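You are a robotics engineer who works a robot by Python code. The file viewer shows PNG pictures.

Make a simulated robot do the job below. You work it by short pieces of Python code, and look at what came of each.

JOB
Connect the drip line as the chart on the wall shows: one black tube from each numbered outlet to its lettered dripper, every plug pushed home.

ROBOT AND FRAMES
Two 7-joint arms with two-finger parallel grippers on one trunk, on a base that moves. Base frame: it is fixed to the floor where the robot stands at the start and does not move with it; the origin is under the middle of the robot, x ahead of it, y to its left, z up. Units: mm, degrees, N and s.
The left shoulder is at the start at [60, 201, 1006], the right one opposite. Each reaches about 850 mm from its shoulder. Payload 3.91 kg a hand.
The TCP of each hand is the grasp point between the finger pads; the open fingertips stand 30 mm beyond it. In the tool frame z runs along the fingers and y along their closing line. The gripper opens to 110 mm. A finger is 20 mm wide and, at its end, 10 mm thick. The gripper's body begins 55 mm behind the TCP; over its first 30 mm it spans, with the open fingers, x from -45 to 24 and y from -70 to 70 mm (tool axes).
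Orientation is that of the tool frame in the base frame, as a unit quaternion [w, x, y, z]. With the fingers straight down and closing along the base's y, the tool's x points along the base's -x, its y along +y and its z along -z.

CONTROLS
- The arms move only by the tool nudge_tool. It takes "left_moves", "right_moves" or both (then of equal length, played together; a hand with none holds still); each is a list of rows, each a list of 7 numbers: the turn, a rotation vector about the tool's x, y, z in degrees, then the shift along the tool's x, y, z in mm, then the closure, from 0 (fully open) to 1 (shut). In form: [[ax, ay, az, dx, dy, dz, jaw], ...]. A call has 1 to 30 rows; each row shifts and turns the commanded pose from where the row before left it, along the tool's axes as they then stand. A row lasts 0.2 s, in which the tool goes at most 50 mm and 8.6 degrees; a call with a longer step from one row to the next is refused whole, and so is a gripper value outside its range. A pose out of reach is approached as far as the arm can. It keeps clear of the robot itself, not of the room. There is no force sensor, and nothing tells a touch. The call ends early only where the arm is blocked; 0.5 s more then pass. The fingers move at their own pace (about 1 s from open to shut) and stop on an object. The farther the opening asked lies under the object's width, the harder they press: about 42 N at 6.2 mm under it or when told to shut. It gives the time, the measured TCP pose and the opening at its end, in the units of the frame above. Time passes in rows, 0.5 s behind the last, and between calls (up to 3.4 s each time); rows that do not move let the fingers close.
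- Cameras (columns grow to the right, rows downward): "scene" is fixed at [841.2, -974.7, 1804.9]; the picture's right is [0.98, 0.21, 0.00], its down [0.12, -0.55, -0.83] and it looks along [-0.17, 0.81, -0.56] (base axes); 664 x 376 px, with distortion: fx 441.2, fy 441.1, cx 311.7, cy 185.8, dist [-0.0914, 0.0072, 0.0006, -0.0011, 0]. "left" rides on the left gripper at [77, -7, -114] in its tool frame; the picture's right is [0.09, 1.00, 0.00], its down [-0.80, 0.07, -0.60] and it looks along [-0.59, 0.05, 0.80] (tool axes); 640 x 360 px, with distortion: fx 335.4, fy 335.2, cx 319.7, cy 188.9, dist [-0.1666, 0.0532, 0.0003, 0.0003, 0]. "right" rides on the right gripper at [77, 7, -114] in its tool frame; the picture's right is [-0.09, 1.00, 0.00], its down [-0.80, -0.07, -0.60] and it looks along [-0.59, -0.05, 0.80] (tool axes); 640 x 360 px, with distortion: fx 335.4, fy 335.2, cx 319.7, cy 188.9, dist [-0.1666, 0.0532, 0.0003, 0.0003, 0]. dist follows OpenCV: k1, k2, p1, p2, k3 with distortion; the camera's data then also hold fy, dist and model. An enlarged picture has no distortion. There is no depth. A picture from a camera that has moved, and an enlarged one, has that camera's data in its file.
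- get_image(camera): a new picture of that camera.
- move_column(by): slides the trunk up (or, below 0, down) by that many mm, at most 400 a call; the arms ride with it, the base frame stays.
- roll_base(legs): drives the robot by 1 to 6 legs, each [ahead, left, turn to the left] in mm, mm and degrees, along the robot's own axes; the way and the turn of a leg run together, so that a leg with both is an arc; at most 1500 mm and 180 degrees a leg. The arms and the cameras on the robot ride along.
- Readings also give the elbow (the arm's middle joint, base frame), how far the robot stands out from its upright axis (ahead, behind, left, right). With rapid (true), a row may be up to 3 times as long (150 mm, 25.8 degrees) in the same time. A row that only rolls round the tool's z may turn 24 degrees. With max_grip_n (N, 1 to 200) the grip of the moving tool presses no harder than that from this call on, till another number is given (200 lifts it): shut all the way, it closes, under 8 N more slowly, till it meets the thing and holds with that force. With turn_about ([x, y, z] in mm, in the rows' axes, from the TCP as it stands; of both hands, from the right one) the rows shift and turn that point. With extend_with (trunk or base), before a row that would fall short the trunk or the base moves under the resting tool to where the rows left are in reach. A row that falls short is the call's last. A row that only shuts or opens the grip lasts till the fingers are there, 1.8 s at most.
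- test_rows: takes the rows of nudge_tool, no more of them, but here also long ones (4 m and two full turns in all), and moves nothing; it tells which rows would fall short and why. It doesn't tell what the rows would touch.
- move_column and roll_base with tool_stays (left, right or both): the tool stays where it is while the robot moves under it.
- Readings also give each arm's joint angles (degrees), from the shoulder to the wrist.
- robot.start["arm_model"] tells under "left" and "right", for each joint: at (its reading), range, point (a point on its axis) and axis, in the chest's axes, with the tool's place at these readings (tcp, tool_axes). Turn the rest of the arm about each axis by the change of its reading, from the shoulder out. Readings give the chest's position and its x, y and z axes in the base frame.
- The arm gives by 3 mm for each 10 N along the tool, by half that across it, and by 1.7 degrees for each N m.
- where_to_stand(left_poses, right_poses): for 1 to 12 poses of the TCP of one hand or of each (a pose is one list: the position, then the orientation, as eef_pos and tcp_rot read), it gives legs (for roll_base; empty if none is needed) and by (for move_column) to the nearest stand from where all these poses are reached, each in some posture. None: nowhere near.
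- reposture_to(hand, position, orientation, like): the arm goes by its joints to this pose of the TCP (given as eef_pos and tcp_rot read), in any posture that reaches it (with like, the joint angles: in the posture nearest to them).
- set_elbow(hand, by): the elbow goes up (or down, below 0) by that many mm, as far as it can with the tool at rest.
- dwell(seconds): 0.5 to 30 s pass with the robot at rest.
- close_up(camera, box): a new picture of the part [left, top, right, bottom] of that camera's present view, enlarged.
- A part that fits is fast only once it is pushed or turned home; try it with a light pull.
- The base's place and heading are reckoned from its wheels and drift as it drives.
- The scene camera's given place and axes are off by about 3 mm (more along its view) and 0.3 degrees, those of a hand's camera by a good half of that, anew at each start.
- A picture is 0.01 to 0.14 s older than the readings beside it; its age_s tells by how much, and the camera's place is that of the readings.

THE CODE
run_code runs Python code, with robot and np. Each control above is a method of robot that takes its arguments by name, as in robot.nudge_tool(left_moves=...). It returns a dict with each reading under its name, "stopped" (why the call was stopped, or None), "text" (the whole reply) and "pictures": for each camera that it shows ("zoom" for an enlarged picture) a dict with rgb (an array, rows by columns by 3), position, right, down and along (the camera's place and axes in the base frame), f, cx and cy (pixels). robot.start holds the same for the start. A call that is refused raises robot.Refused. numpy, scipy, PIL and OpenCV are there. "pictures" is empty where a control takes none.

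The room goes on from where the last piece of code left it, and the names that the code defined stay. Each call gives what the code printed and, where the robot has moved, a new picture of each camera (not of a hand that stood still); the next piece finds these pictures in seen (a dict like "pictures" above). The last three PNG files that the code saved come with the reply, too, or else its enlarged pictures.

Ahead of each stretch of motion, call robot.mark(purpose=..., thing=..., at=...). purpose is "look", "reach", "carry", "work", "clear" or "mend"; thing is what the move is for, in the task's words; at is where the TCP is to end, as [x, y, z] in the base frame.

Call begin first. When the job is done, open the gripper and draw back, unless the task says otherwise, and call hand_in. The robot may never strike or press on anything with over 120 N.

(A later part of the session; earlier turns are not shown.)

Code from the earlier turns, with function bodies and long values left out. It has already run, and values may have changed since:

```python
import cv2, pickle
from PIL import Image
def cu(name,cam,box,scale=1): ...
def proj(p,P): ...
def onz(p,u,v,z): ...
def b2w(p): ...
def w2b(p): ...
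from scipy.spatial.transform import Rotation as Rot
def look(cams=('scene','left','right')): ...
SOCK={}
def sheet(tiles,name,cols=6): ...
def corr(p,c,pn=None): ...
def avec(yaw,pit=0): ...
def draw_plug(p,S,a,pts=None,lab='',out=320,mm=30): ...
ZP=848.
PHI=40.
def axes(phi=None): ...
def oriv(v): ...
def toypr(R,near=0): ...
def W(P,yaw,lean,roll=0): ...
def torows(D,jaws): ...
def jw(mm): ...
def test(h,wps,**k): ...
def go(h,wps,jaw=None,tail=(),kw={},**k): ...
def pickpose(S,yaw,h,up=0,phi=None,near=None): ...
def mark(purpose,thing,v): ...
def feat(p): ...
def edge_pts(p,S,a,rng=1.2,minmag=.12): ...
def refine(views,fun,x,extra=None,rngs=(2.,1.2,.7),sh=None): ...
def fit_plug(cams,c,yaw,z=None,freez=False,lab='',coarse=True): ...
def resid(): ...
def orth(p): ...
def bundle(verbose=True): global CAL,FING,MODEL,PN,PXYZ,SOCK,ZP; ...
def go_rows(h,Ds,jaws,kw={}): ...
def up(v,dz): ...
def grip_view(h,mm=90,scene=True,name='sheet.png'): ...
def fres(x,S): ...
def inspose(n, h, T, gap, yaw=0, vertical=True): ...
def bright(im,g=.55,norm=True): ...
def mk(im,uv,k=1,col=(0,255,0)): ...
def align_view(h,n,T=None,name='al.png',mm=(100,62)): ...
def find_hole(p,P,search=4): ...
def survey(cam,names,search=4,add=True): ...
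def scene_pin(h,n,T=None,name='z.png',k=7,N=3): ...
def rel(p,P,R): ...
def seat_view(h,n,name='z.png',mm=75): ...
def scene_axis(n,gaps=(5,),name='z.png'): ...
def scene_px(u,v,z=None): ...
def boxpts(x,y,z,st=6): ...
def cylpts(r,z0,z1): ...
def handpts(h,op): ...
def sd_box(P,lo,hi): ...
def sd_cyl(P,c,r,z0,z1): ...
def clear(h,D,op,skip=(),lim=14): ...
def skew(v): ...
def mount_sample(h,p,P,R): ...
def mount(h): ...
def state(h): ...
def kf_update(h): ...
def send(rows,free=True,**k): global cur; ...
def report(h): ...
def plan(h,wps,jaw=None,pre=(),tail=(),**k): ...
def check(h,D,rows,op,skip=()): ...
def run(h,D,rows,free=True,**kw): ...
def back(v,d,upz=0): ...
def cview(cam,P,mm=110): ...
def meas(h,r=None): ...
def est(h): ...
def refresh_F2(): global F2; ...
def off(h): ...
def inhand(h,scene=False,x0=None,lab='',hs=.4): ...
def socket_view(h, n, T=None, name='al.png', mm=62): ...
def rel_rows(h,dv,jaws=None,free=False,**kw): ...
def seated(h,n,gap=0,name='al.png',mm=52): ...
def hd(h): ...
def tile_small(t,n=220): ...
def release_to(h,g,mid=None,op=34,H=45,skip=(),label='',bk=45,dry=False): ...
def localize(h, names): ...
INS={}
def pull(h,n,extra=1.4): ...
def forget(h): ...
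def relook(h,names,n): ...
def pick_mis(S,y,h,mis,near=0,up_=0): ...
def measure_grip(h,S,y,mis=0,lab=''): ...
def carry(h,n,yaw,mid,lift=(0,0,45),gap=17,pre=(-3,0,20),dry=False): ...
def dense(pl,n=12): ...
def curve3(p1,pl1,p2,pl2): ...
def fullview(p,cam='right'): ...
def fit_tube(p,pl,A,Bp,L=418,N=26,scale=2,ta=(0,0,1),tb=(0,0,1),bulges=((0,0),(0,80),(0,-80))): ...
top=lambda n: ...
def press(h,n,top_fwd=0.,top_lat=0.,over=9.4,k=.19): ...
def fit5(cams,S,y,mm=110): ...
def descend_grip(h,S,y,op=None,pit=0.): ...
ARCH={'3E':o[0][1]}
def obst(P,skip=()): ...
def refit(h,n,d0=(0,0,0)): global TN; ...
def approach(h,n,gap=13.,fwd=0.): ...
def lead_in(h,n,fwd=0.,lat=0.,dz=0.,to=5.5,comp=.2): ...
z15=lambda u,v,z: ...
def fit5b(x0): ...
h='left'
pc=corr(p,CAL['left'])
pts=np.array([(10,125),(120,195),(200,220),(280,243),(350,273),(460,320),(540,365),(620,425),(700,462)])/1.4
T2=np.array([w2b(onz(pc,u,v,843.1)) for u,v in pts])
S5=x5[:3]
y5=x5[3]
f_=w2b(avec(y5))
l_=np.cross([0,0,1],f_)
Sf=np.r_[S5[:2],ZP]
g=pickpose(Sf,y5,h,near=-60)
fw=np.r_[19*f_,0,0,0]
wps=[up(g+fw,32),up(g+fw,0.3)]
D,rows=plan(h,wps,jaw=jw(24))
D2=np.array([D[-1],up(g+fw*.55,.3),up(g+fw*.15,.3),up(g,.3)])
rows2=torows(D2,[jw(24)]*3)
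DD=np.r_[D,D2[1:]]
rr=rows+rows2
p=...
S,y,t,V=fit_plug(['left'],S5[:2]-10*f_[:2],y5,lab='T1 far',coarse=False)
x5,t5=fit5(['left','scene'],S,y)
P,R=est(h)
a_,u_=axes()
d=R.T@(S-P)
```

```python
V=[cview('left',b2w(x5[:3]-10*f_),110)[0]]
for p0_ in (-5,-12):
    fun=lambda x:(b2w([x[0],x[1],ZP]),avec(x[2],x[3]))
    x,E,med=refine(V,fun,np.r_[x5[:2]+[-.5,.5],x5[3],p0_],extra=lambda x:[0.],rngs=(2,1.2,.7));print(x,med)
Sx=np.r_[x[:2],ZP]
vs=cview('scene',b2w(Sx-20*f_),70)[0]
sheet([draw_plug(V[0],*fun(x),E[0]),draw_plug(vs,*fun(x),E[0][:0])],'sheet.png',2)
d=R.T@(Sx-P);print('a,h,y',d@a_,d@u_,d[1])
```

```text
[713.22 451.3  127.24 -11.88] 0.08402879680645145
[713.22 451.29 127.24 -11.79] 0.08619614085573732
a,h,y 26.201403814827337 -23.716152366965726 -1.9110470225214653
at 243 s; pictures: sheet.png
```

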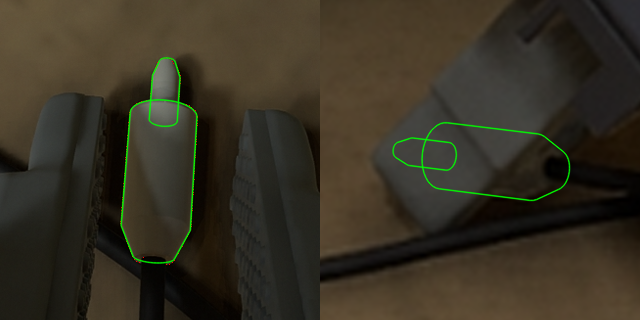

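```python
pit=x[3];yy=x[2]-180;Rg=oriv([yy,-PHI-pit])
g=W(Sx-Rg@(29.3*a_-22.3*u_),yy,-PHI-pit)+off(h);s0=state(h);print(s0,g)
D=np.array([s0,.5*(s0+g),g])
run(h,D,torows(D,[jw(24)]*2)+[[0,0,0,0,0,0,1.]])
xh,TH,t2=inhand(h);sheet(tile_small(t2,400),'sheet.png',1)
p=cu('a','left',[230,70,410,220],1.2)
```

```text
[730.71 431.66 870.48 -52.44 -40.04   0.03] [727.82 432.09 874.6  -52.76 -28.21   0.  ]
left t 244.5 est [728.   432.44 874.44 -52.72 -28.17  -0.01] read-est [ 0.72  1.2  -0.34  0.2   0.14 -0.04] open 10.8 q [ 10.  55.  -7.  53. -39.  83. -56.]
left in hand a,h,y,pitch,yaw [ 30.35 -20.97  -0.32   1.36   0.09] med 0.03
a {'position': array([ 418.1,  728. , 1012.6]), 'right': array([0.34, 0.94, 0.04]), 'down': array([ 0.93, -0.34,  0.15]), 'along': array([ 0.15, -0.01, -0.99]), 'f': 777.3, 'cx': 319.3, 'cy': 285.1, 'age_s': 0.019} (358, 640, 3)
at 245 s; pictures: scene, left, sheet.png, a.png
```

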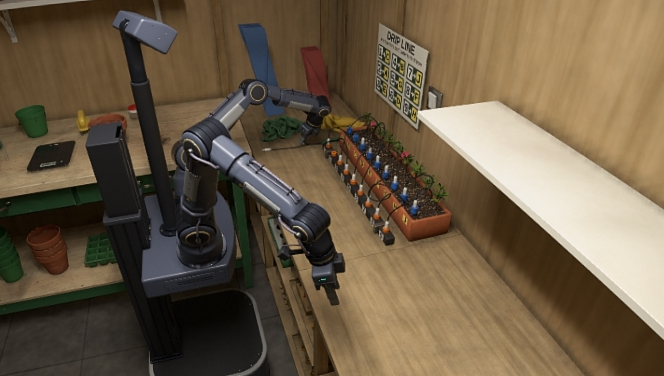

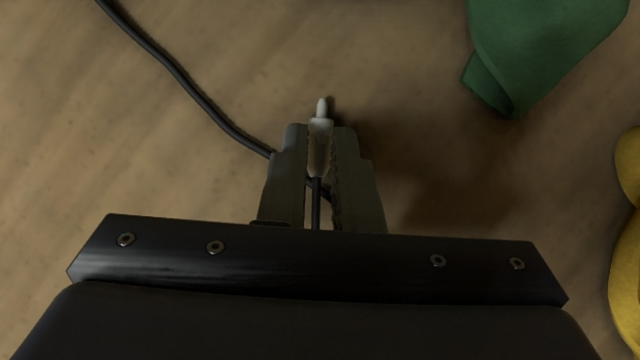

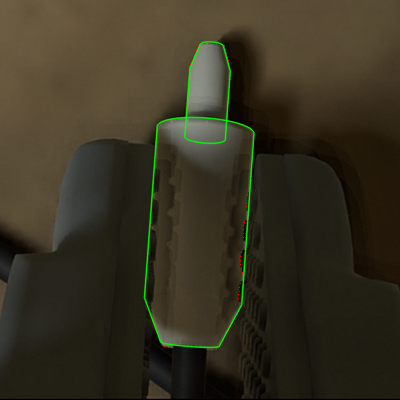

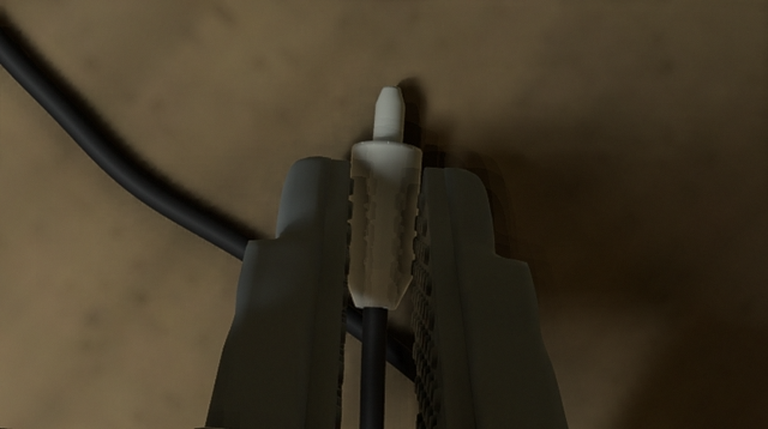

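```python
TN=(TH[0],axes()[0])
ARCH['1C']=np.array([[811,333,912],[812,333,945],[822,331,972],[845,325,975],[875,315,950],[910,300,925],[950,280,935]],float)
for yw in (-15,-22,-30):
    v=inspose('B',h,TN,0,yaw=yw);print(yw,v);clear(h,[v,up(v,17)],26,'B',lim=45)
carry(h,'B',-22,[790,365,1035],lift=(3,-6,55),pre=(-12,8,25),dry=True)
```

```text
-15 [886.33 266.83 978.51 -15.    50.     0.  ]
clear {('fing', 'planter'): (29.1, 0), ('fing', 'plants'): (40.4, 1), ('fing', 'sA'): (35.9, 0), ('fing', 'sB'): (4.2, 0), ('fing', 'sC'): (42.4, 0), ('fing', 'pC'): (44.0, 0), ('fing', 'arch1C'): (27.3, 0), ('rail', 'arch3E'): (22.6, 0), ('rail', 'arch1C'): (18.4, 0)}
-22 [887.18 269.24 978.51 -22.    50.    -0.  ]
clear {('fing', 'planter'): (29.1, 0), ('fing', 'plants'): (38.0, 0), ('fing', 'sA'): (33.5, 0), ('fing', 'sB'): (4.2, 0), ('fing', 'sC'): (43.0, 0), ('fing', 'pC'): (43.9, 0), ('fing', 'arch1C'): (27.1, 0), ('rail', 'arch3E'): (30.0, 0), ('rail', 'arch1C'): (18.8, 0)}
-30 [888.51 271.85 978.51 -30.    50.     0.  ]
clear {('fing', 'planter'): (29.1, 0), ('fing', 'plants'): (35.6, 0), ('fing', 'sA'): (31.9, 0), ('fing', 'sB'): (4.2, 0), ('fing', 'sC'): (43.7, 0), ('fing', 'pC'): (44.4, 0), ('fing', 'arch1C'): (27.0, 0), ('rail', 'arch3E'): (40.0, 0), ('rail', 'arch1C'): (19.1, 0), ('wrist', 'arch1C'): (40.9, 0), ('cam', 'arch1C'): (40.2, 0)}
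clear {}
14 rows; every row is in reach | q min [ 10.  39.  -6.  36. -38.  28. -58.] max [ 18.  53.  16.  66.  -2.  94. -38.] step 10.0
at 245 s; pictures: scene
```

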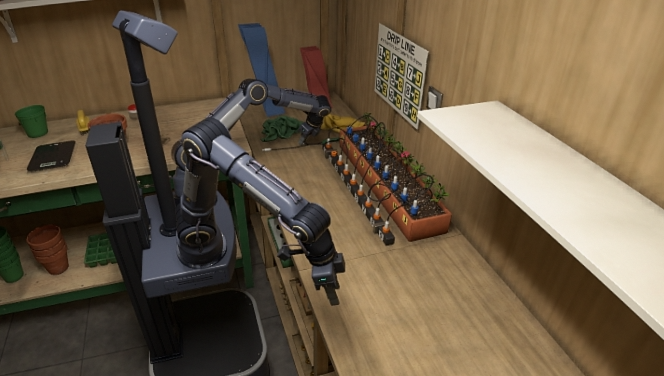

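```python
carry(h,'B',-24,[785,368,1035],lift=(3,-6,55),pre=(-12,8,25))
cu('a','scene',[270,95,390,185],1.6)
```

```text
clear {}
14 rows; every row is in reach | q min [ 10.  39.  -6.  38. -38.  30. -58.] max [ 19.  53.  17.  65.  -0.  93. -41.] step 10.0
left t 247.8 est [887.06 270.06 995.33 -24.    50.02  -0.02] read-est [-1.07  0.35 -0.63  0.02  0.08 -0.07] open 10.8 q [ 19.  42.  17.  66.   1.  30. -44.]
a {'position': array([ 841.2, -974.7, 1804.9]), 'right': array([0.98, 0.21, 0.  ]), 'down': array([ 0.12, -0.55, -0.83]), 'along': array([-0.17,  0.81, -0.56]), 'f': 1833.5, 'cx': 255.0, 'cy': 380.1, 'age_s': 0.038} (377, 664, 3)
at 248 s; pictures: scene, left, a.png
```

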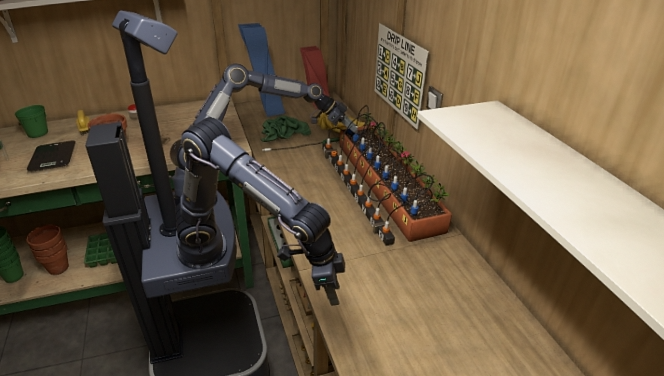

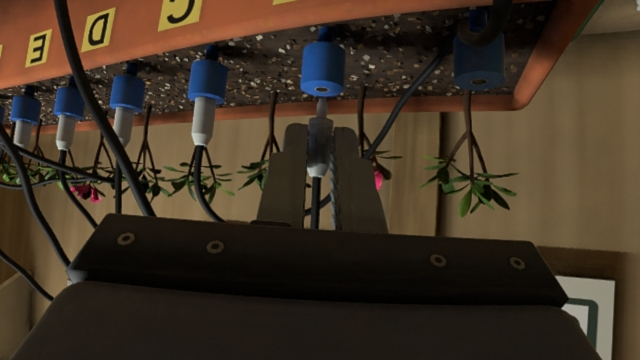

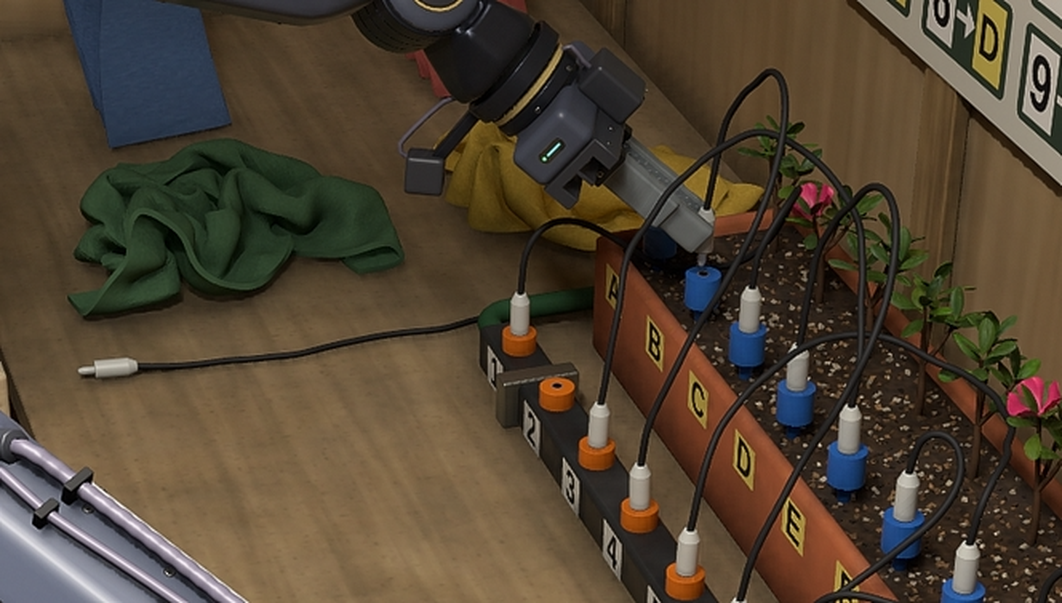

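```python
tl=relook(h,['B','A'],'B')
```

```text
left B off mm [-0.8   0.74] 0.94
left A off mm [-2.04  0.91] 0.5
pose fix [-1.06  0.32 -0.15  0.    0.04  0.05] model [814.19  37.21 884.49   0.02   0.01   0.72  74.04  95.17   0.35  63.71]
shoulder-socket [-1.21  1.3  16.49] tip [-1.21  1.3   5.49] 11.3 px/mm
at 248 s; pictures: al.png
```

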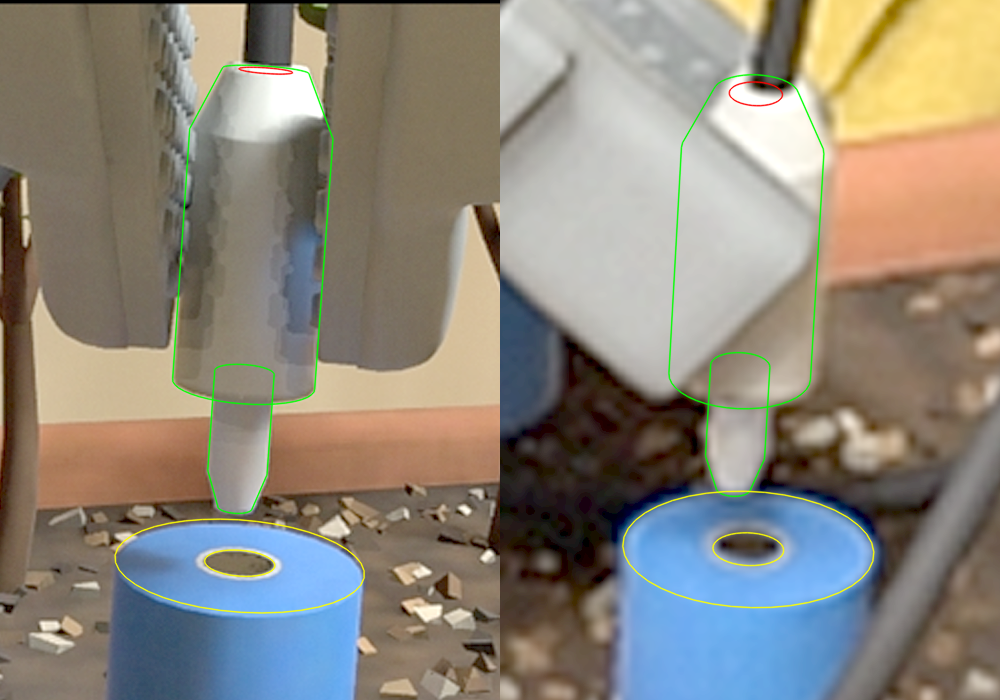

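```python
lead_in(h,'B',fwd=0.55)
```

```text
left t 248.7 est [887.95 268.9  984.34 -24.    50.02  -0.02] read-est [-2.08 -0.81  1.16 -0.09  0.08 -0.02] open 10.8 q [ 19.  43.  17.  66.   1.  29. -44.]
at 249 s; pictures: scene, left, al.png
```

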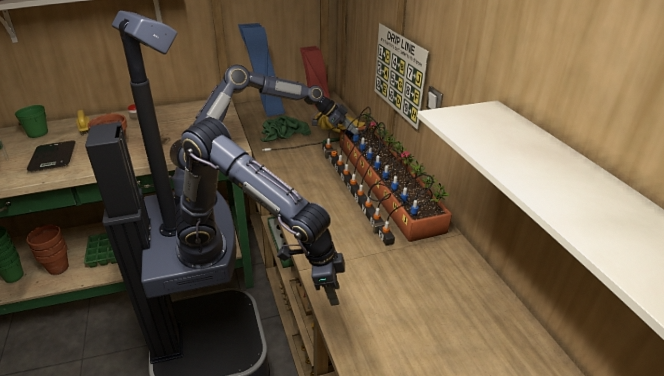

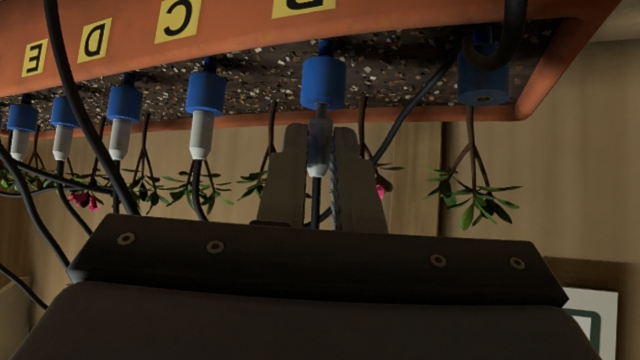

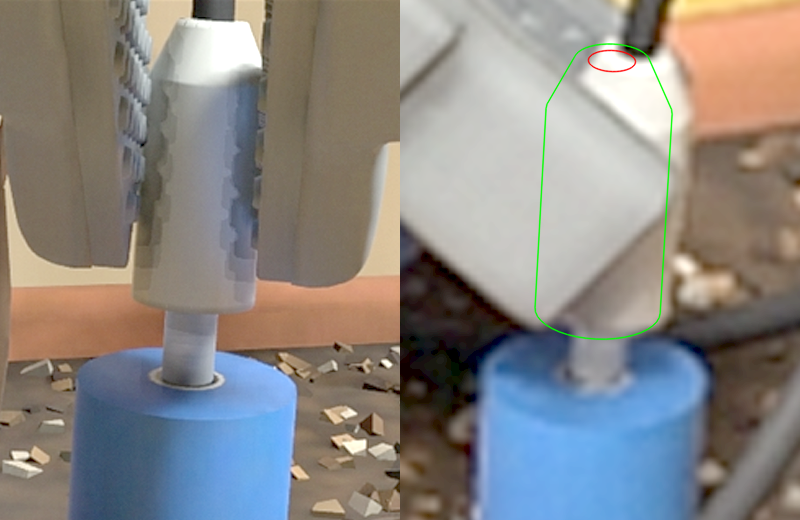

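```python
def tip_about(h,n,deg,dz=0.,fwd=0.):
    s0=state(h);F_,L_=hd(h);C=w2b(SOCK[n])+[0,0,-1]+off(h)[:3]
    Rq=Rot.from_rotvec(-np.radians(deg)*np.cross([0,0,1],F_)).as_matrix()
    v=np.r_[C+Rq@(s0[:3]-C)+[0,0,dz]+fwd*F_,toypr(Rq@oriv(s0[3:]),s0[3])];print(s0,v)
    D=np.array([s0,.5*(s0+v),v]);run(h,D,torows(D,[1.,1.]),free=False);return Rq
s0=state(h);F_,L_=hd(h);C=w2b(SOCK['B'])+[0,0,-1]
Rq=Rot.from_rotvec(-np.radians(3.6)*np.cross([0,0,1],F_)).as_matrix();print(s0,C+Rq@(s0[:3]-C),toypr(Rq@oriv(s0[3:]),s0[3]))
```

```text
[887.95 268.9  984.34 -24.    50.02  -0.02] [885.86 269.83 983.  ] [-24.    53.62  -0.02]
at 249 s; pictures: none, as the robot has not moved
```

```python
Rq=tip_about(h,'B',3.6,dz=-0.5,fwd=-0.3);INS[h]['gap']-=.5
seated(h,'B',7)
```

```text
[887.95 268.9  984.34 -24.    50.02  -0.02] [885.59 269.95 982.5  -24.    53.62  -0.02]
left t 249.5 est [885.59 269.95 982.5  -24.    53.62  -0.02] read-est [-1.42  0.66  1.7  -0.19  0.03  0.15] open 10.8 q [ 23.  43.  22.  69.   2.  24. -48.]
at 250 s; pictures: scene, left, al.png
```

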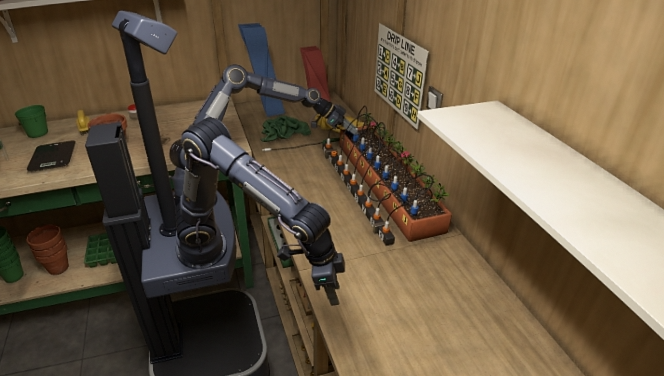

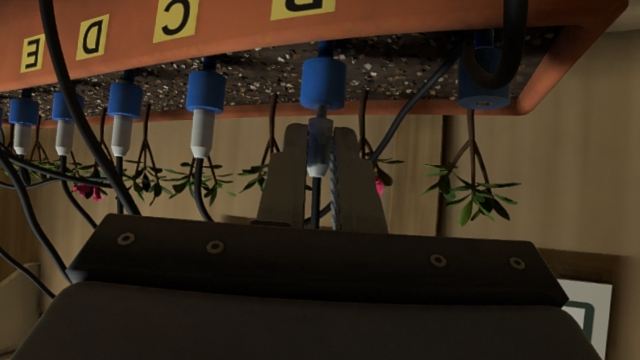

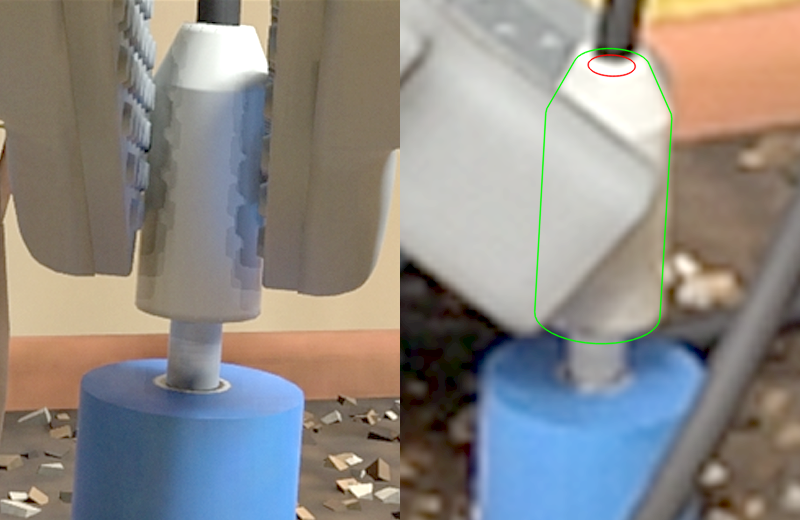

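```python
INS[h]['gap']+=0.9
press(h,'B',top_fwd=0.7)
```

```text
left t 250.7 est [886.48 269.55 967.2  -24.    53.62  -0.02] read-est [-0.95  0.2   9.9   0.02  0.86  0.53] open 10.8 q [ 24.  44.  22.  70.   2.  22. -49.]
at 251 s; pictures: scene, left, al.png
```

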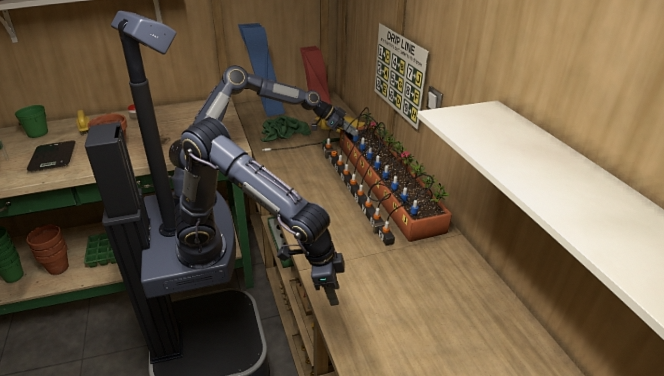

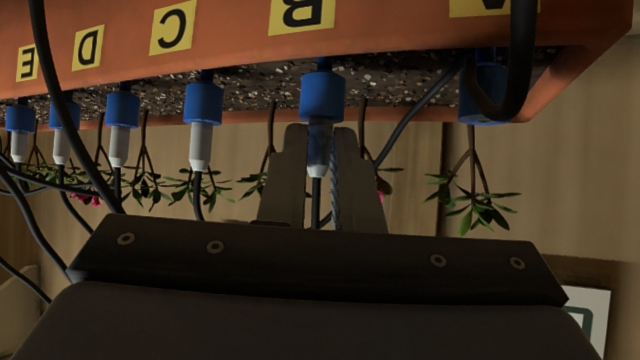

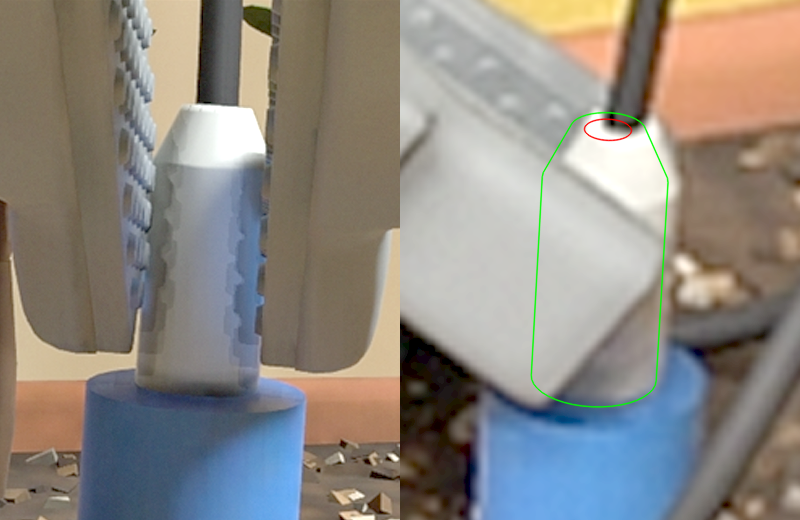

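```python
pull(h,'B',extra=3.0)
```

```text
left t 251.5 est [884.57 270.4  979.6  -24.    53.62  -0.02] read-est [ 1.78 -0.18 -2.2  -0.14 -0.23  0.26] open 10.8 q [ 23.  43.  21.  70.   2.  23. -48.]
at 252 s; pictures: scene, pull.png
```

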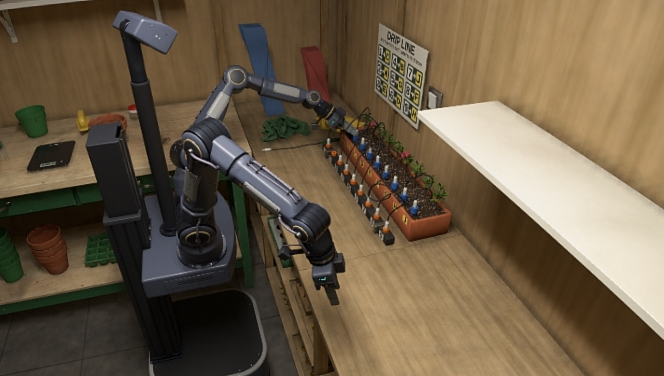

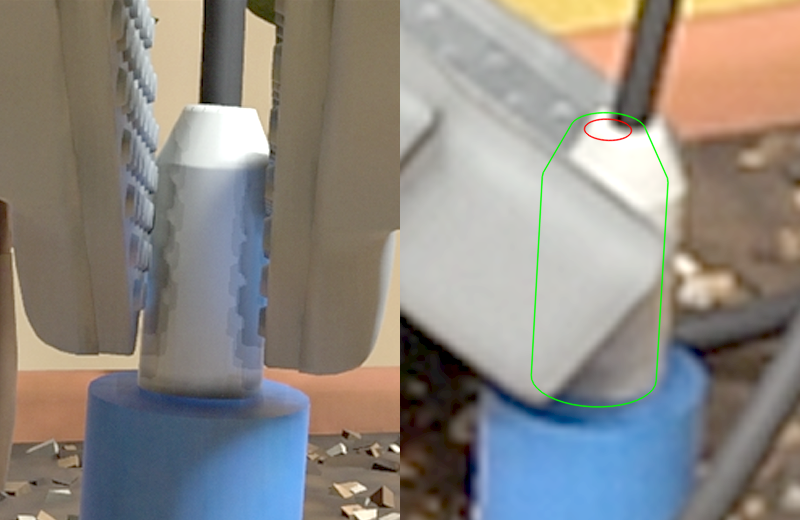

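```python
look()
def seatzoom(h,n,mm=30,name='z.png'):
    ims=[];C=SOCK[n]+[0,0,3]
    for cam in (h,'scene'):
        p=cview(cam,C,mm*2)[0];c=proj(p,C);sc=p['f']/np.linalg.norm(C-p['position']);k=600/(mm*sc)*(1 if cam=='scene' else -1)
        M=np.array([[k,0,300-k*c[0]],[0,k,250-k*c[1]]]);ims.append(bright(cv2.warpAffine(p['rgb'],M,(600,500),flags=cv2.INTER_CUBIC),.55))
    sheet(ims,name,2)
seatzoom(h,'B')
```

```text
at 252 s; pictures: z.png
```

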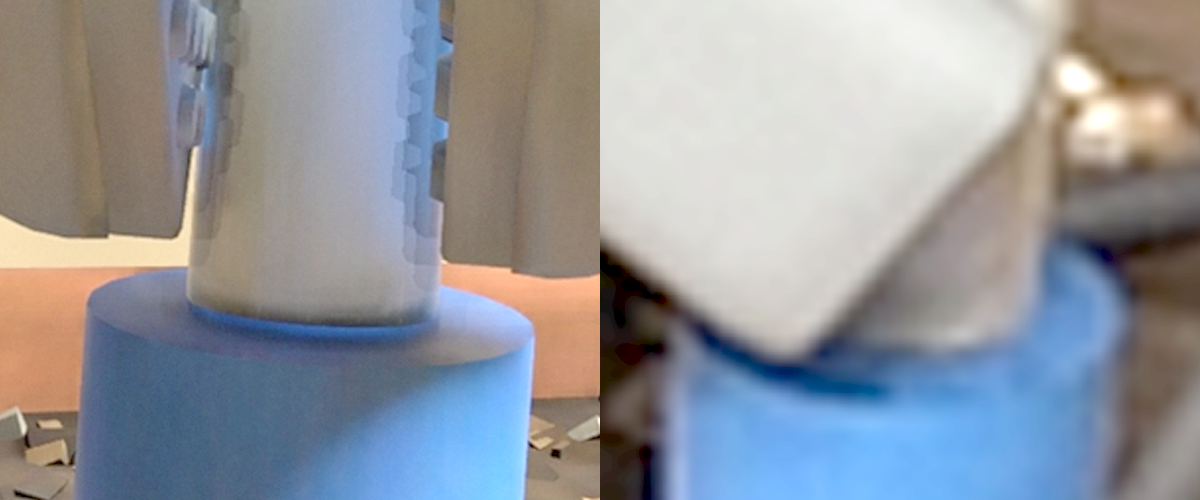

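```python
F_,L_=hd(h)
rel_rows(h,[-1.3*F_+[0,0,-4.0],-.2*F_+[0,0,-4.5],.7*F_+[0,0,-4.4]])
INS[h].update(gap=-9.9,fwd=1.5);seated(h,'B',0)
```

```text
left t 252.4 est [883.84 270.73 966.7  -24.    53.62  -0.02] read-est [1.33 0.47 9.7  0.17 1.21 0.31] open 10.8 q [ 24.  44.  23.  71.   3.  21. -49.]
at 253 s; pictures: scene, al.png
```

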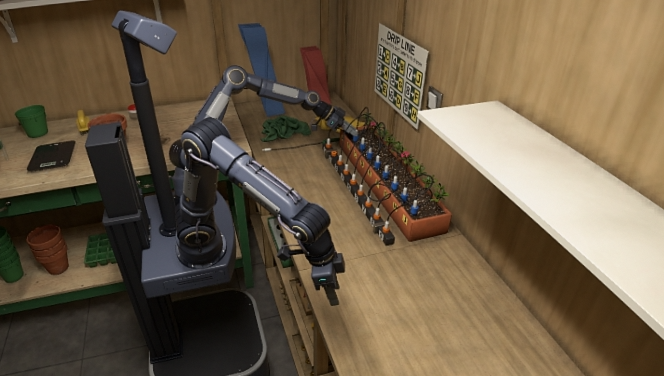

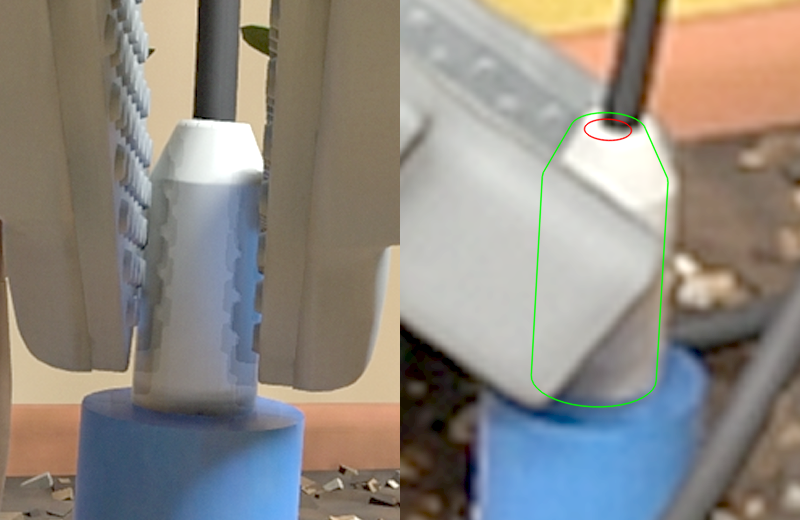

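```python
INS[h]['fwd']=-0.1
pull(h,'B',extra=3.0);seatzoom(h,'B')
```

```text
left t 253.3 est [883.66 270.81 979.6  -24.    53.62  -0.02] read-est [ 2.85  0.12 -3.    0.27  0.07  0.04] open 10.8 q [ 23.  43.  22.  70.   2.  23. -48.]
at 253 s; pictures: scene, pull.png, z.png
```

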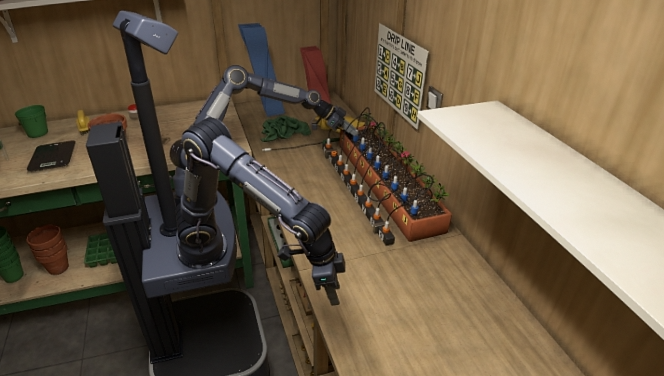

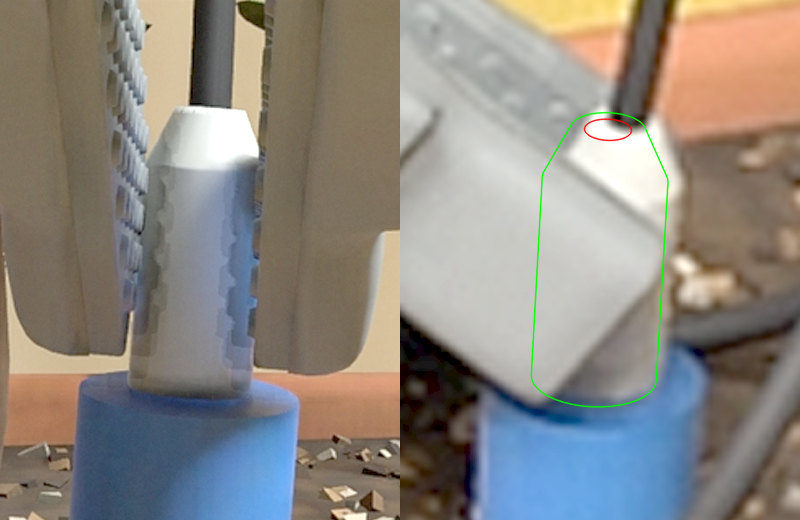

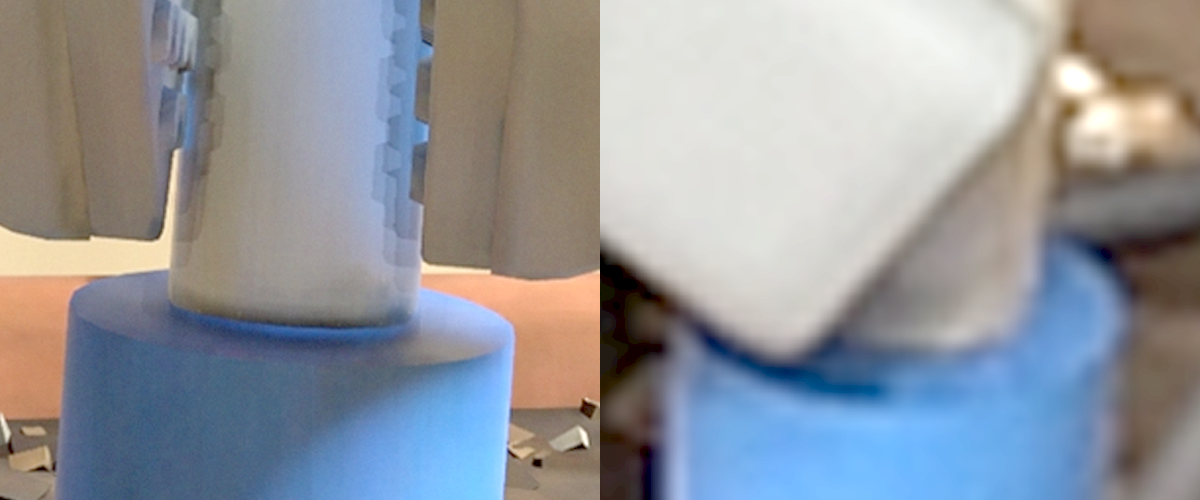

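```python
look()
S,y,t,V=fit_plug(['scene'],(560,435),180,lab='T2 front');S2,y2=S.copy(),y
sheet(t,'sheet.png',1)
g=pickpose(S,y,h,near=0);print(g)
release_to(h,g,[W([740,350,1030],-15,25),W([630,420,965],g[3]-2,-22)],H=38,skip='B',label='plug of the black tube for 2-A',bk=60,dry=True)
```

```text
T2 front ['scene'] shoulder [547.25 429.43 846.86] yaw 174.9 med 0.09
[576.04 426.88 869.86  -5.07 -40.     0.  ]
clear {}
17 rows; every row is in reach | q min [ 14.  23.  -9.  66. -28.  24. -49.] max [ 28.  42.  25.  82.   5.  98. -18.] step 8.0
at 253 s; pictures: scene, sheet.png
```

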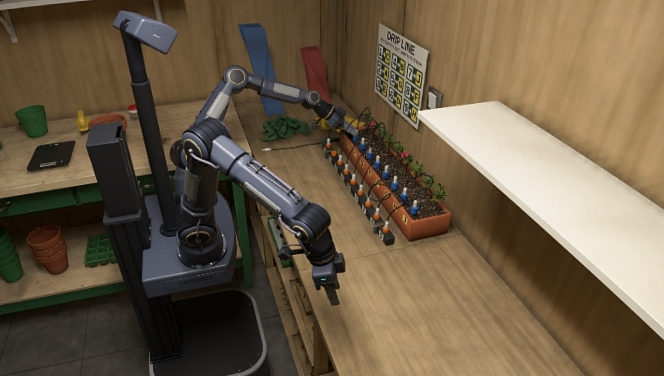

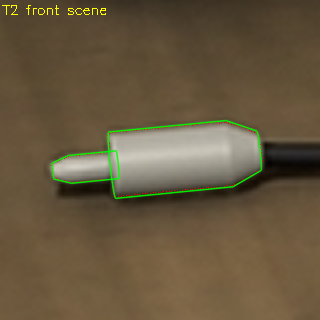

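```python
release_to(h,g,[W([740,350,1030],-15,25),W([630,420,965],g[3]-2,-22)],H=38,skip='B',label='plug of the black tube for 2-A',bk=60)
cu('a','scene',[300,95,390,175],1.6)
```

```text
clear {}
17 rows; every row is in reach | q min [ 14.  23.  -9.  66. -28.  24. -49.] max [ 28.  42.  25.  82.   5.  98. -18.] step 8.0
left t 257.6 est [576.69 427.46 907.36  -5.15 -39.99   0.03] read-est [ 0.91  0.5  -0.86 -0.07 -0.1   0.11] open 33.8 q [ 17.  42.  -7.  71. -29.  98. -18.]
a {'position': array([ 841.2, -974.7, 1804.9]), 'right': array([0.98, 0.21, 0.  ]), 'down': array([ 0.12, -0.55, -0.83]), 'along': array([-0.17,  0.81, -0.56]), 'f': 2059.2, 'cx': 175.1, 'cy': 426.9, 'age_s': 0.045} (377, 664, 3)
at 258 s; pictures: scene, left, a.png
```

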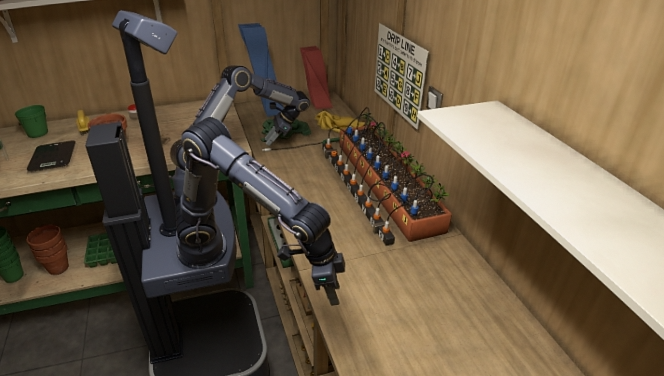

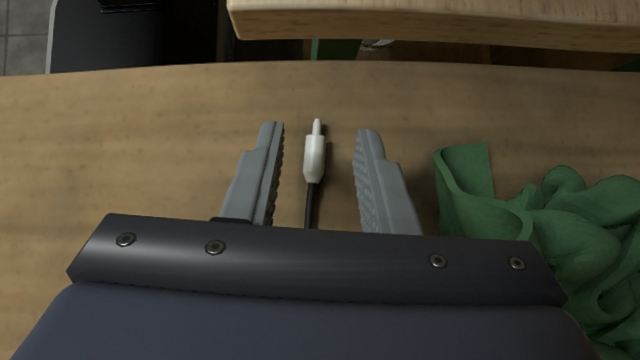

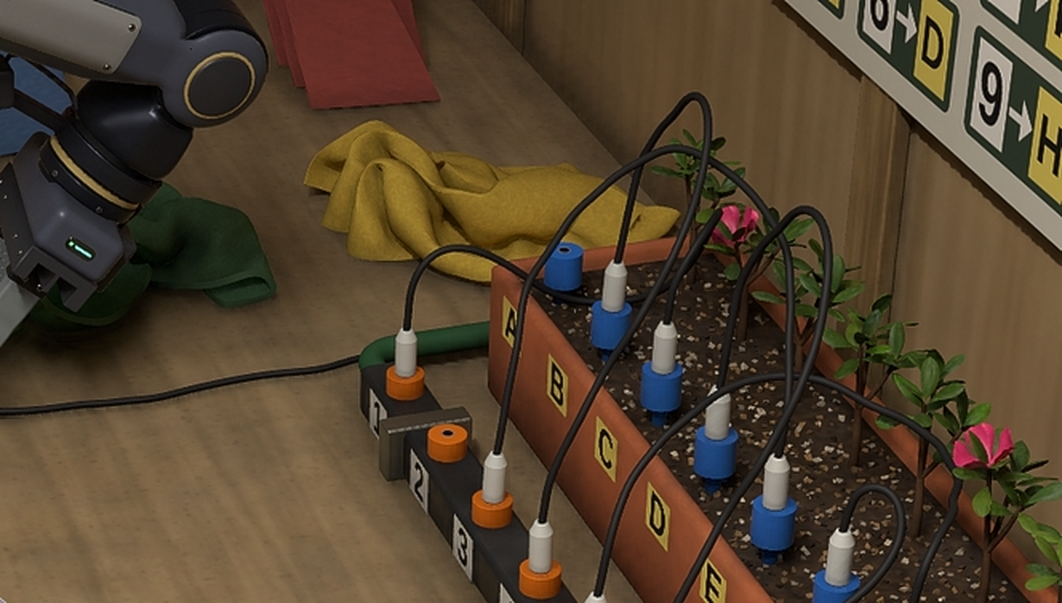

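```python
SA=28.8
xh,TN=measure_grip(h,S2,y2,0,'T2 front')
```

```text
T2 front ['left'] shoulder [546.2  429.4  846.86] yaw 174.5 med 0.1
left t 259.5 est [574.98 426.88 869.84  -5.53 -39.99   0.02] read-est [ 0.13  0.26 -0.04 -0.16  0.03  0.05] open 10.5 q [ 18.  45.  -7.  72. -29.  94. -17.]
left in hand a,h,y,pitch,yaw [ 28.23 -21.98  -0.29   0.01   0.09] med 0.05
at 260 s; pictures: scene, left, sheet.png
```

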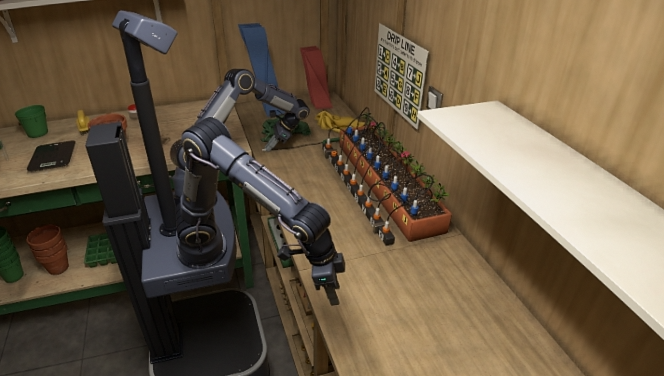

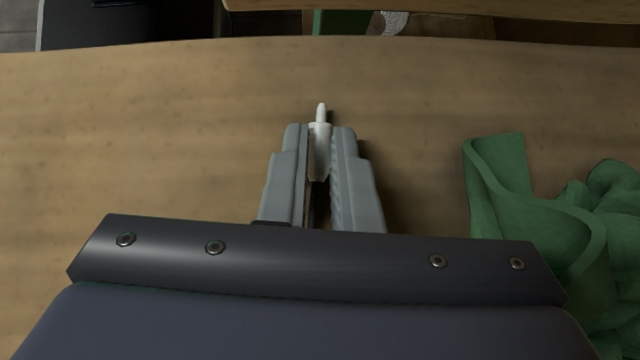

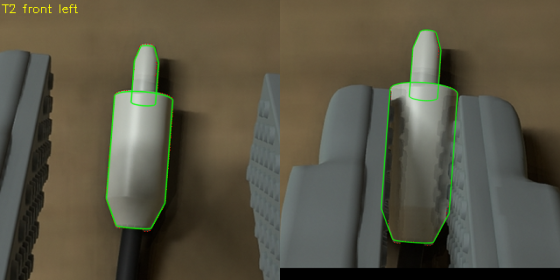

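```python
s0=state(h)
wps=[W([565,426,920],-4,-37),W([520,410,1035],5,-22),W([505,350,1120],18,-4)]
D,rows=plan(h,wps,v=38)
if check(h,D,rows,11):
    mark('carry','plug of the black tube to dripper A',inspose('A',h,TN,0,yaw=-15));run(h,D,rows)
    cu('a','scene',[230,60,390,185],1.6)
```

```text
clear {}
9 rows; every row is in reach | q min [  7.  -3.  -7.  73. -28.  94. -17.] max [ 17.  43.  -1.  90. -19.  97.  10.] step 7.0
left t 261.7 est [ 504.9   349.85 1120.13   17.98   -4.01    0.03] read-est [-0.33 -0.24  0.27 -0.07 -0.05  0.09] open 10.5 q [  6.  -3.  -1.  90. -19.  94.  10.]
a {'position': array([ 841.2, -974.7, 1804.9]), 'right': array([0.98, 0.21, 0.  ]), 'down': array([ 0.12, -0.55, -0.83]), 'along': array([-0.17,  0.81, -0.56]), 'f': 1314.3, 'cx': 336.8, 'cy': 379.1, 'age_s': 0.031} (377, 664, 3)
at 262 s; pictures: scene, left, a.png
```

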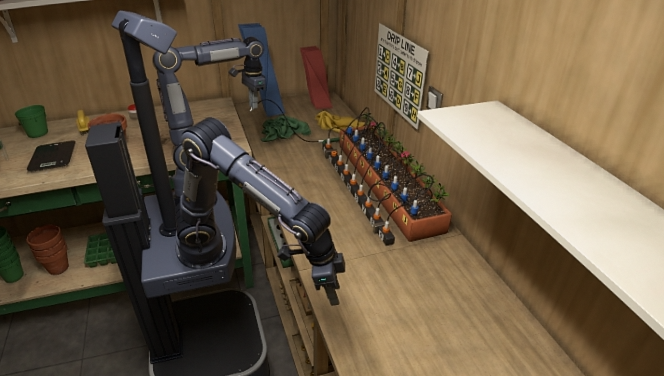

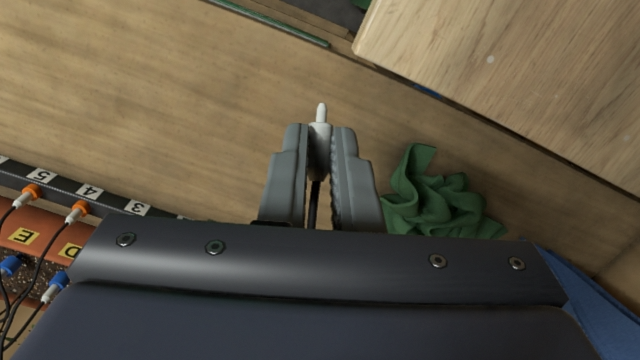

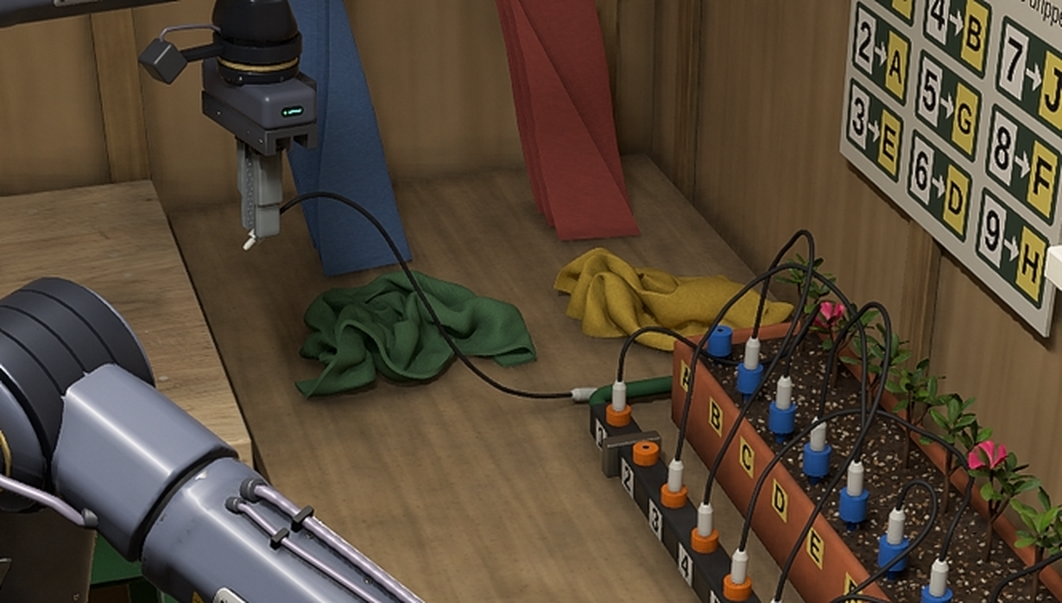

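```python
ARCH['4B']=np.array([[813,111,912],[818,114,960],[850,140,1000],[900,180,1030],[935,215,1070],[935,240,1090],[918,256,1050],[908,259,980]],float)
wps=[W([535,232,1148],22,24),W([640,190,1152],16,42),W([745,232,1132],4,48)]
D,rows=plan(h,wps,v=36)
if check(h,D,rows,11):
    run(h,D,rows)
    cu('a','scene',[230,60,390,185],1.6)
```

```text
clear {}
12 rows; every row is in reach | q min [ -6. -10.   1.  92. -56.  39.  15.] max [  5.  13.  23. 104. -20.  92.  57.] step 9.0
left t 264.9 est [ 745.68  231.64 1132.7     4.05   48.04   -0.  ] read-est [ 1.46 -1.1   1.4   0.16  0.08  0.03] open 10.5 q [  4.  12.  18.  92. -50.  39.  36.]
a {'position': array([ 841.2, -974.7, 1804.9]), 'right': array([0.98, 0.21, 0.  ]), 'down': array([ 0.12, -0.55, -0.83]), 'along': array([-0.17,  0.81, -0.56]), 'f': 1314.3, 'cx': 336.8, 'cy': 379.1, 'age_s': 0.022} (377, 664, 3)
at 265 s; pictures: scene, left, a.png
```

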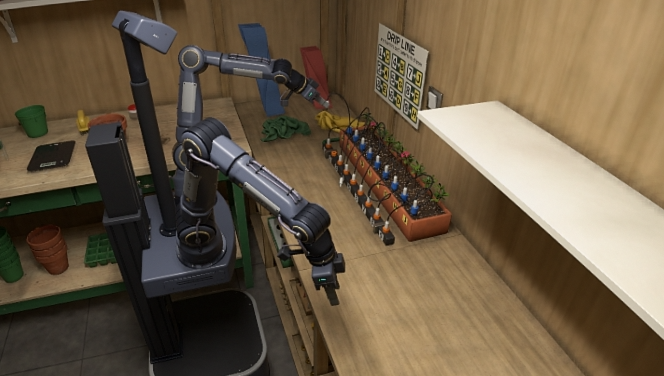

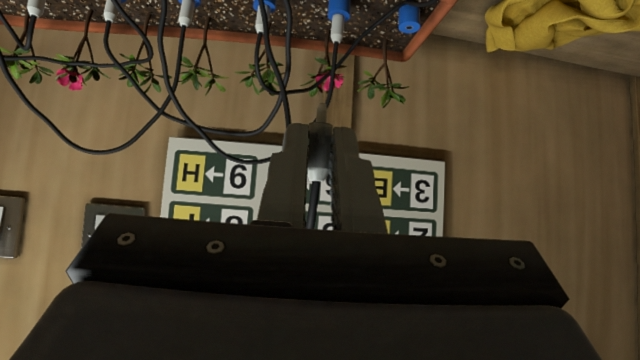

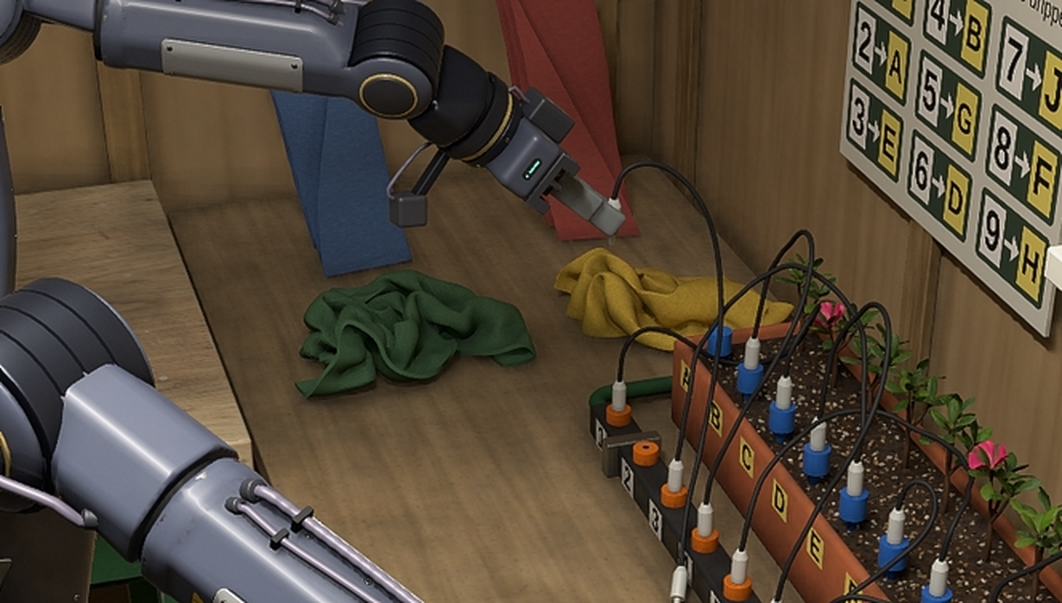

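```python
look()
pa=cu('a','scene',[310,135,380,200],1.6)
pb=cu('b','scene',[310,85,380,150],1.6)
r=robot.close_up(camera='left',box=[120,0,420,200]);Image.fromarray(bright(r['pictures']['zoom']['rgb'],.6)).resize((1000,560)).save('c.png')
```

```text
a {'position': array([ 841.2, -974.7, 1804.9]), 'right': array([0.98, 0.21, 0.  ]), 'down': array([ 0.12, -0.55, -0.83]), 'along': array([-0.17,  0.81, -0.56]), 'f': 2547.4, 'cx': 138.7, 'cy': 294.3, 'age_s': 0.022} (377, 664, 3)
b {'position': array([ 841.2, -974.7, 1804.9]), 'right': array([0.98, 0.21, 0.  ]), 'down': array([ 0.12, -0.55, -0.83]), 'along': array([-0.17,  0.81, -0.56]), 'f': 2525.7, 'cx': 139.6, 'cy': 581.5, 'age_s': 0.022} (377, 664, 3)
at 265 s; pictures: a.png, b.png, c.png
```

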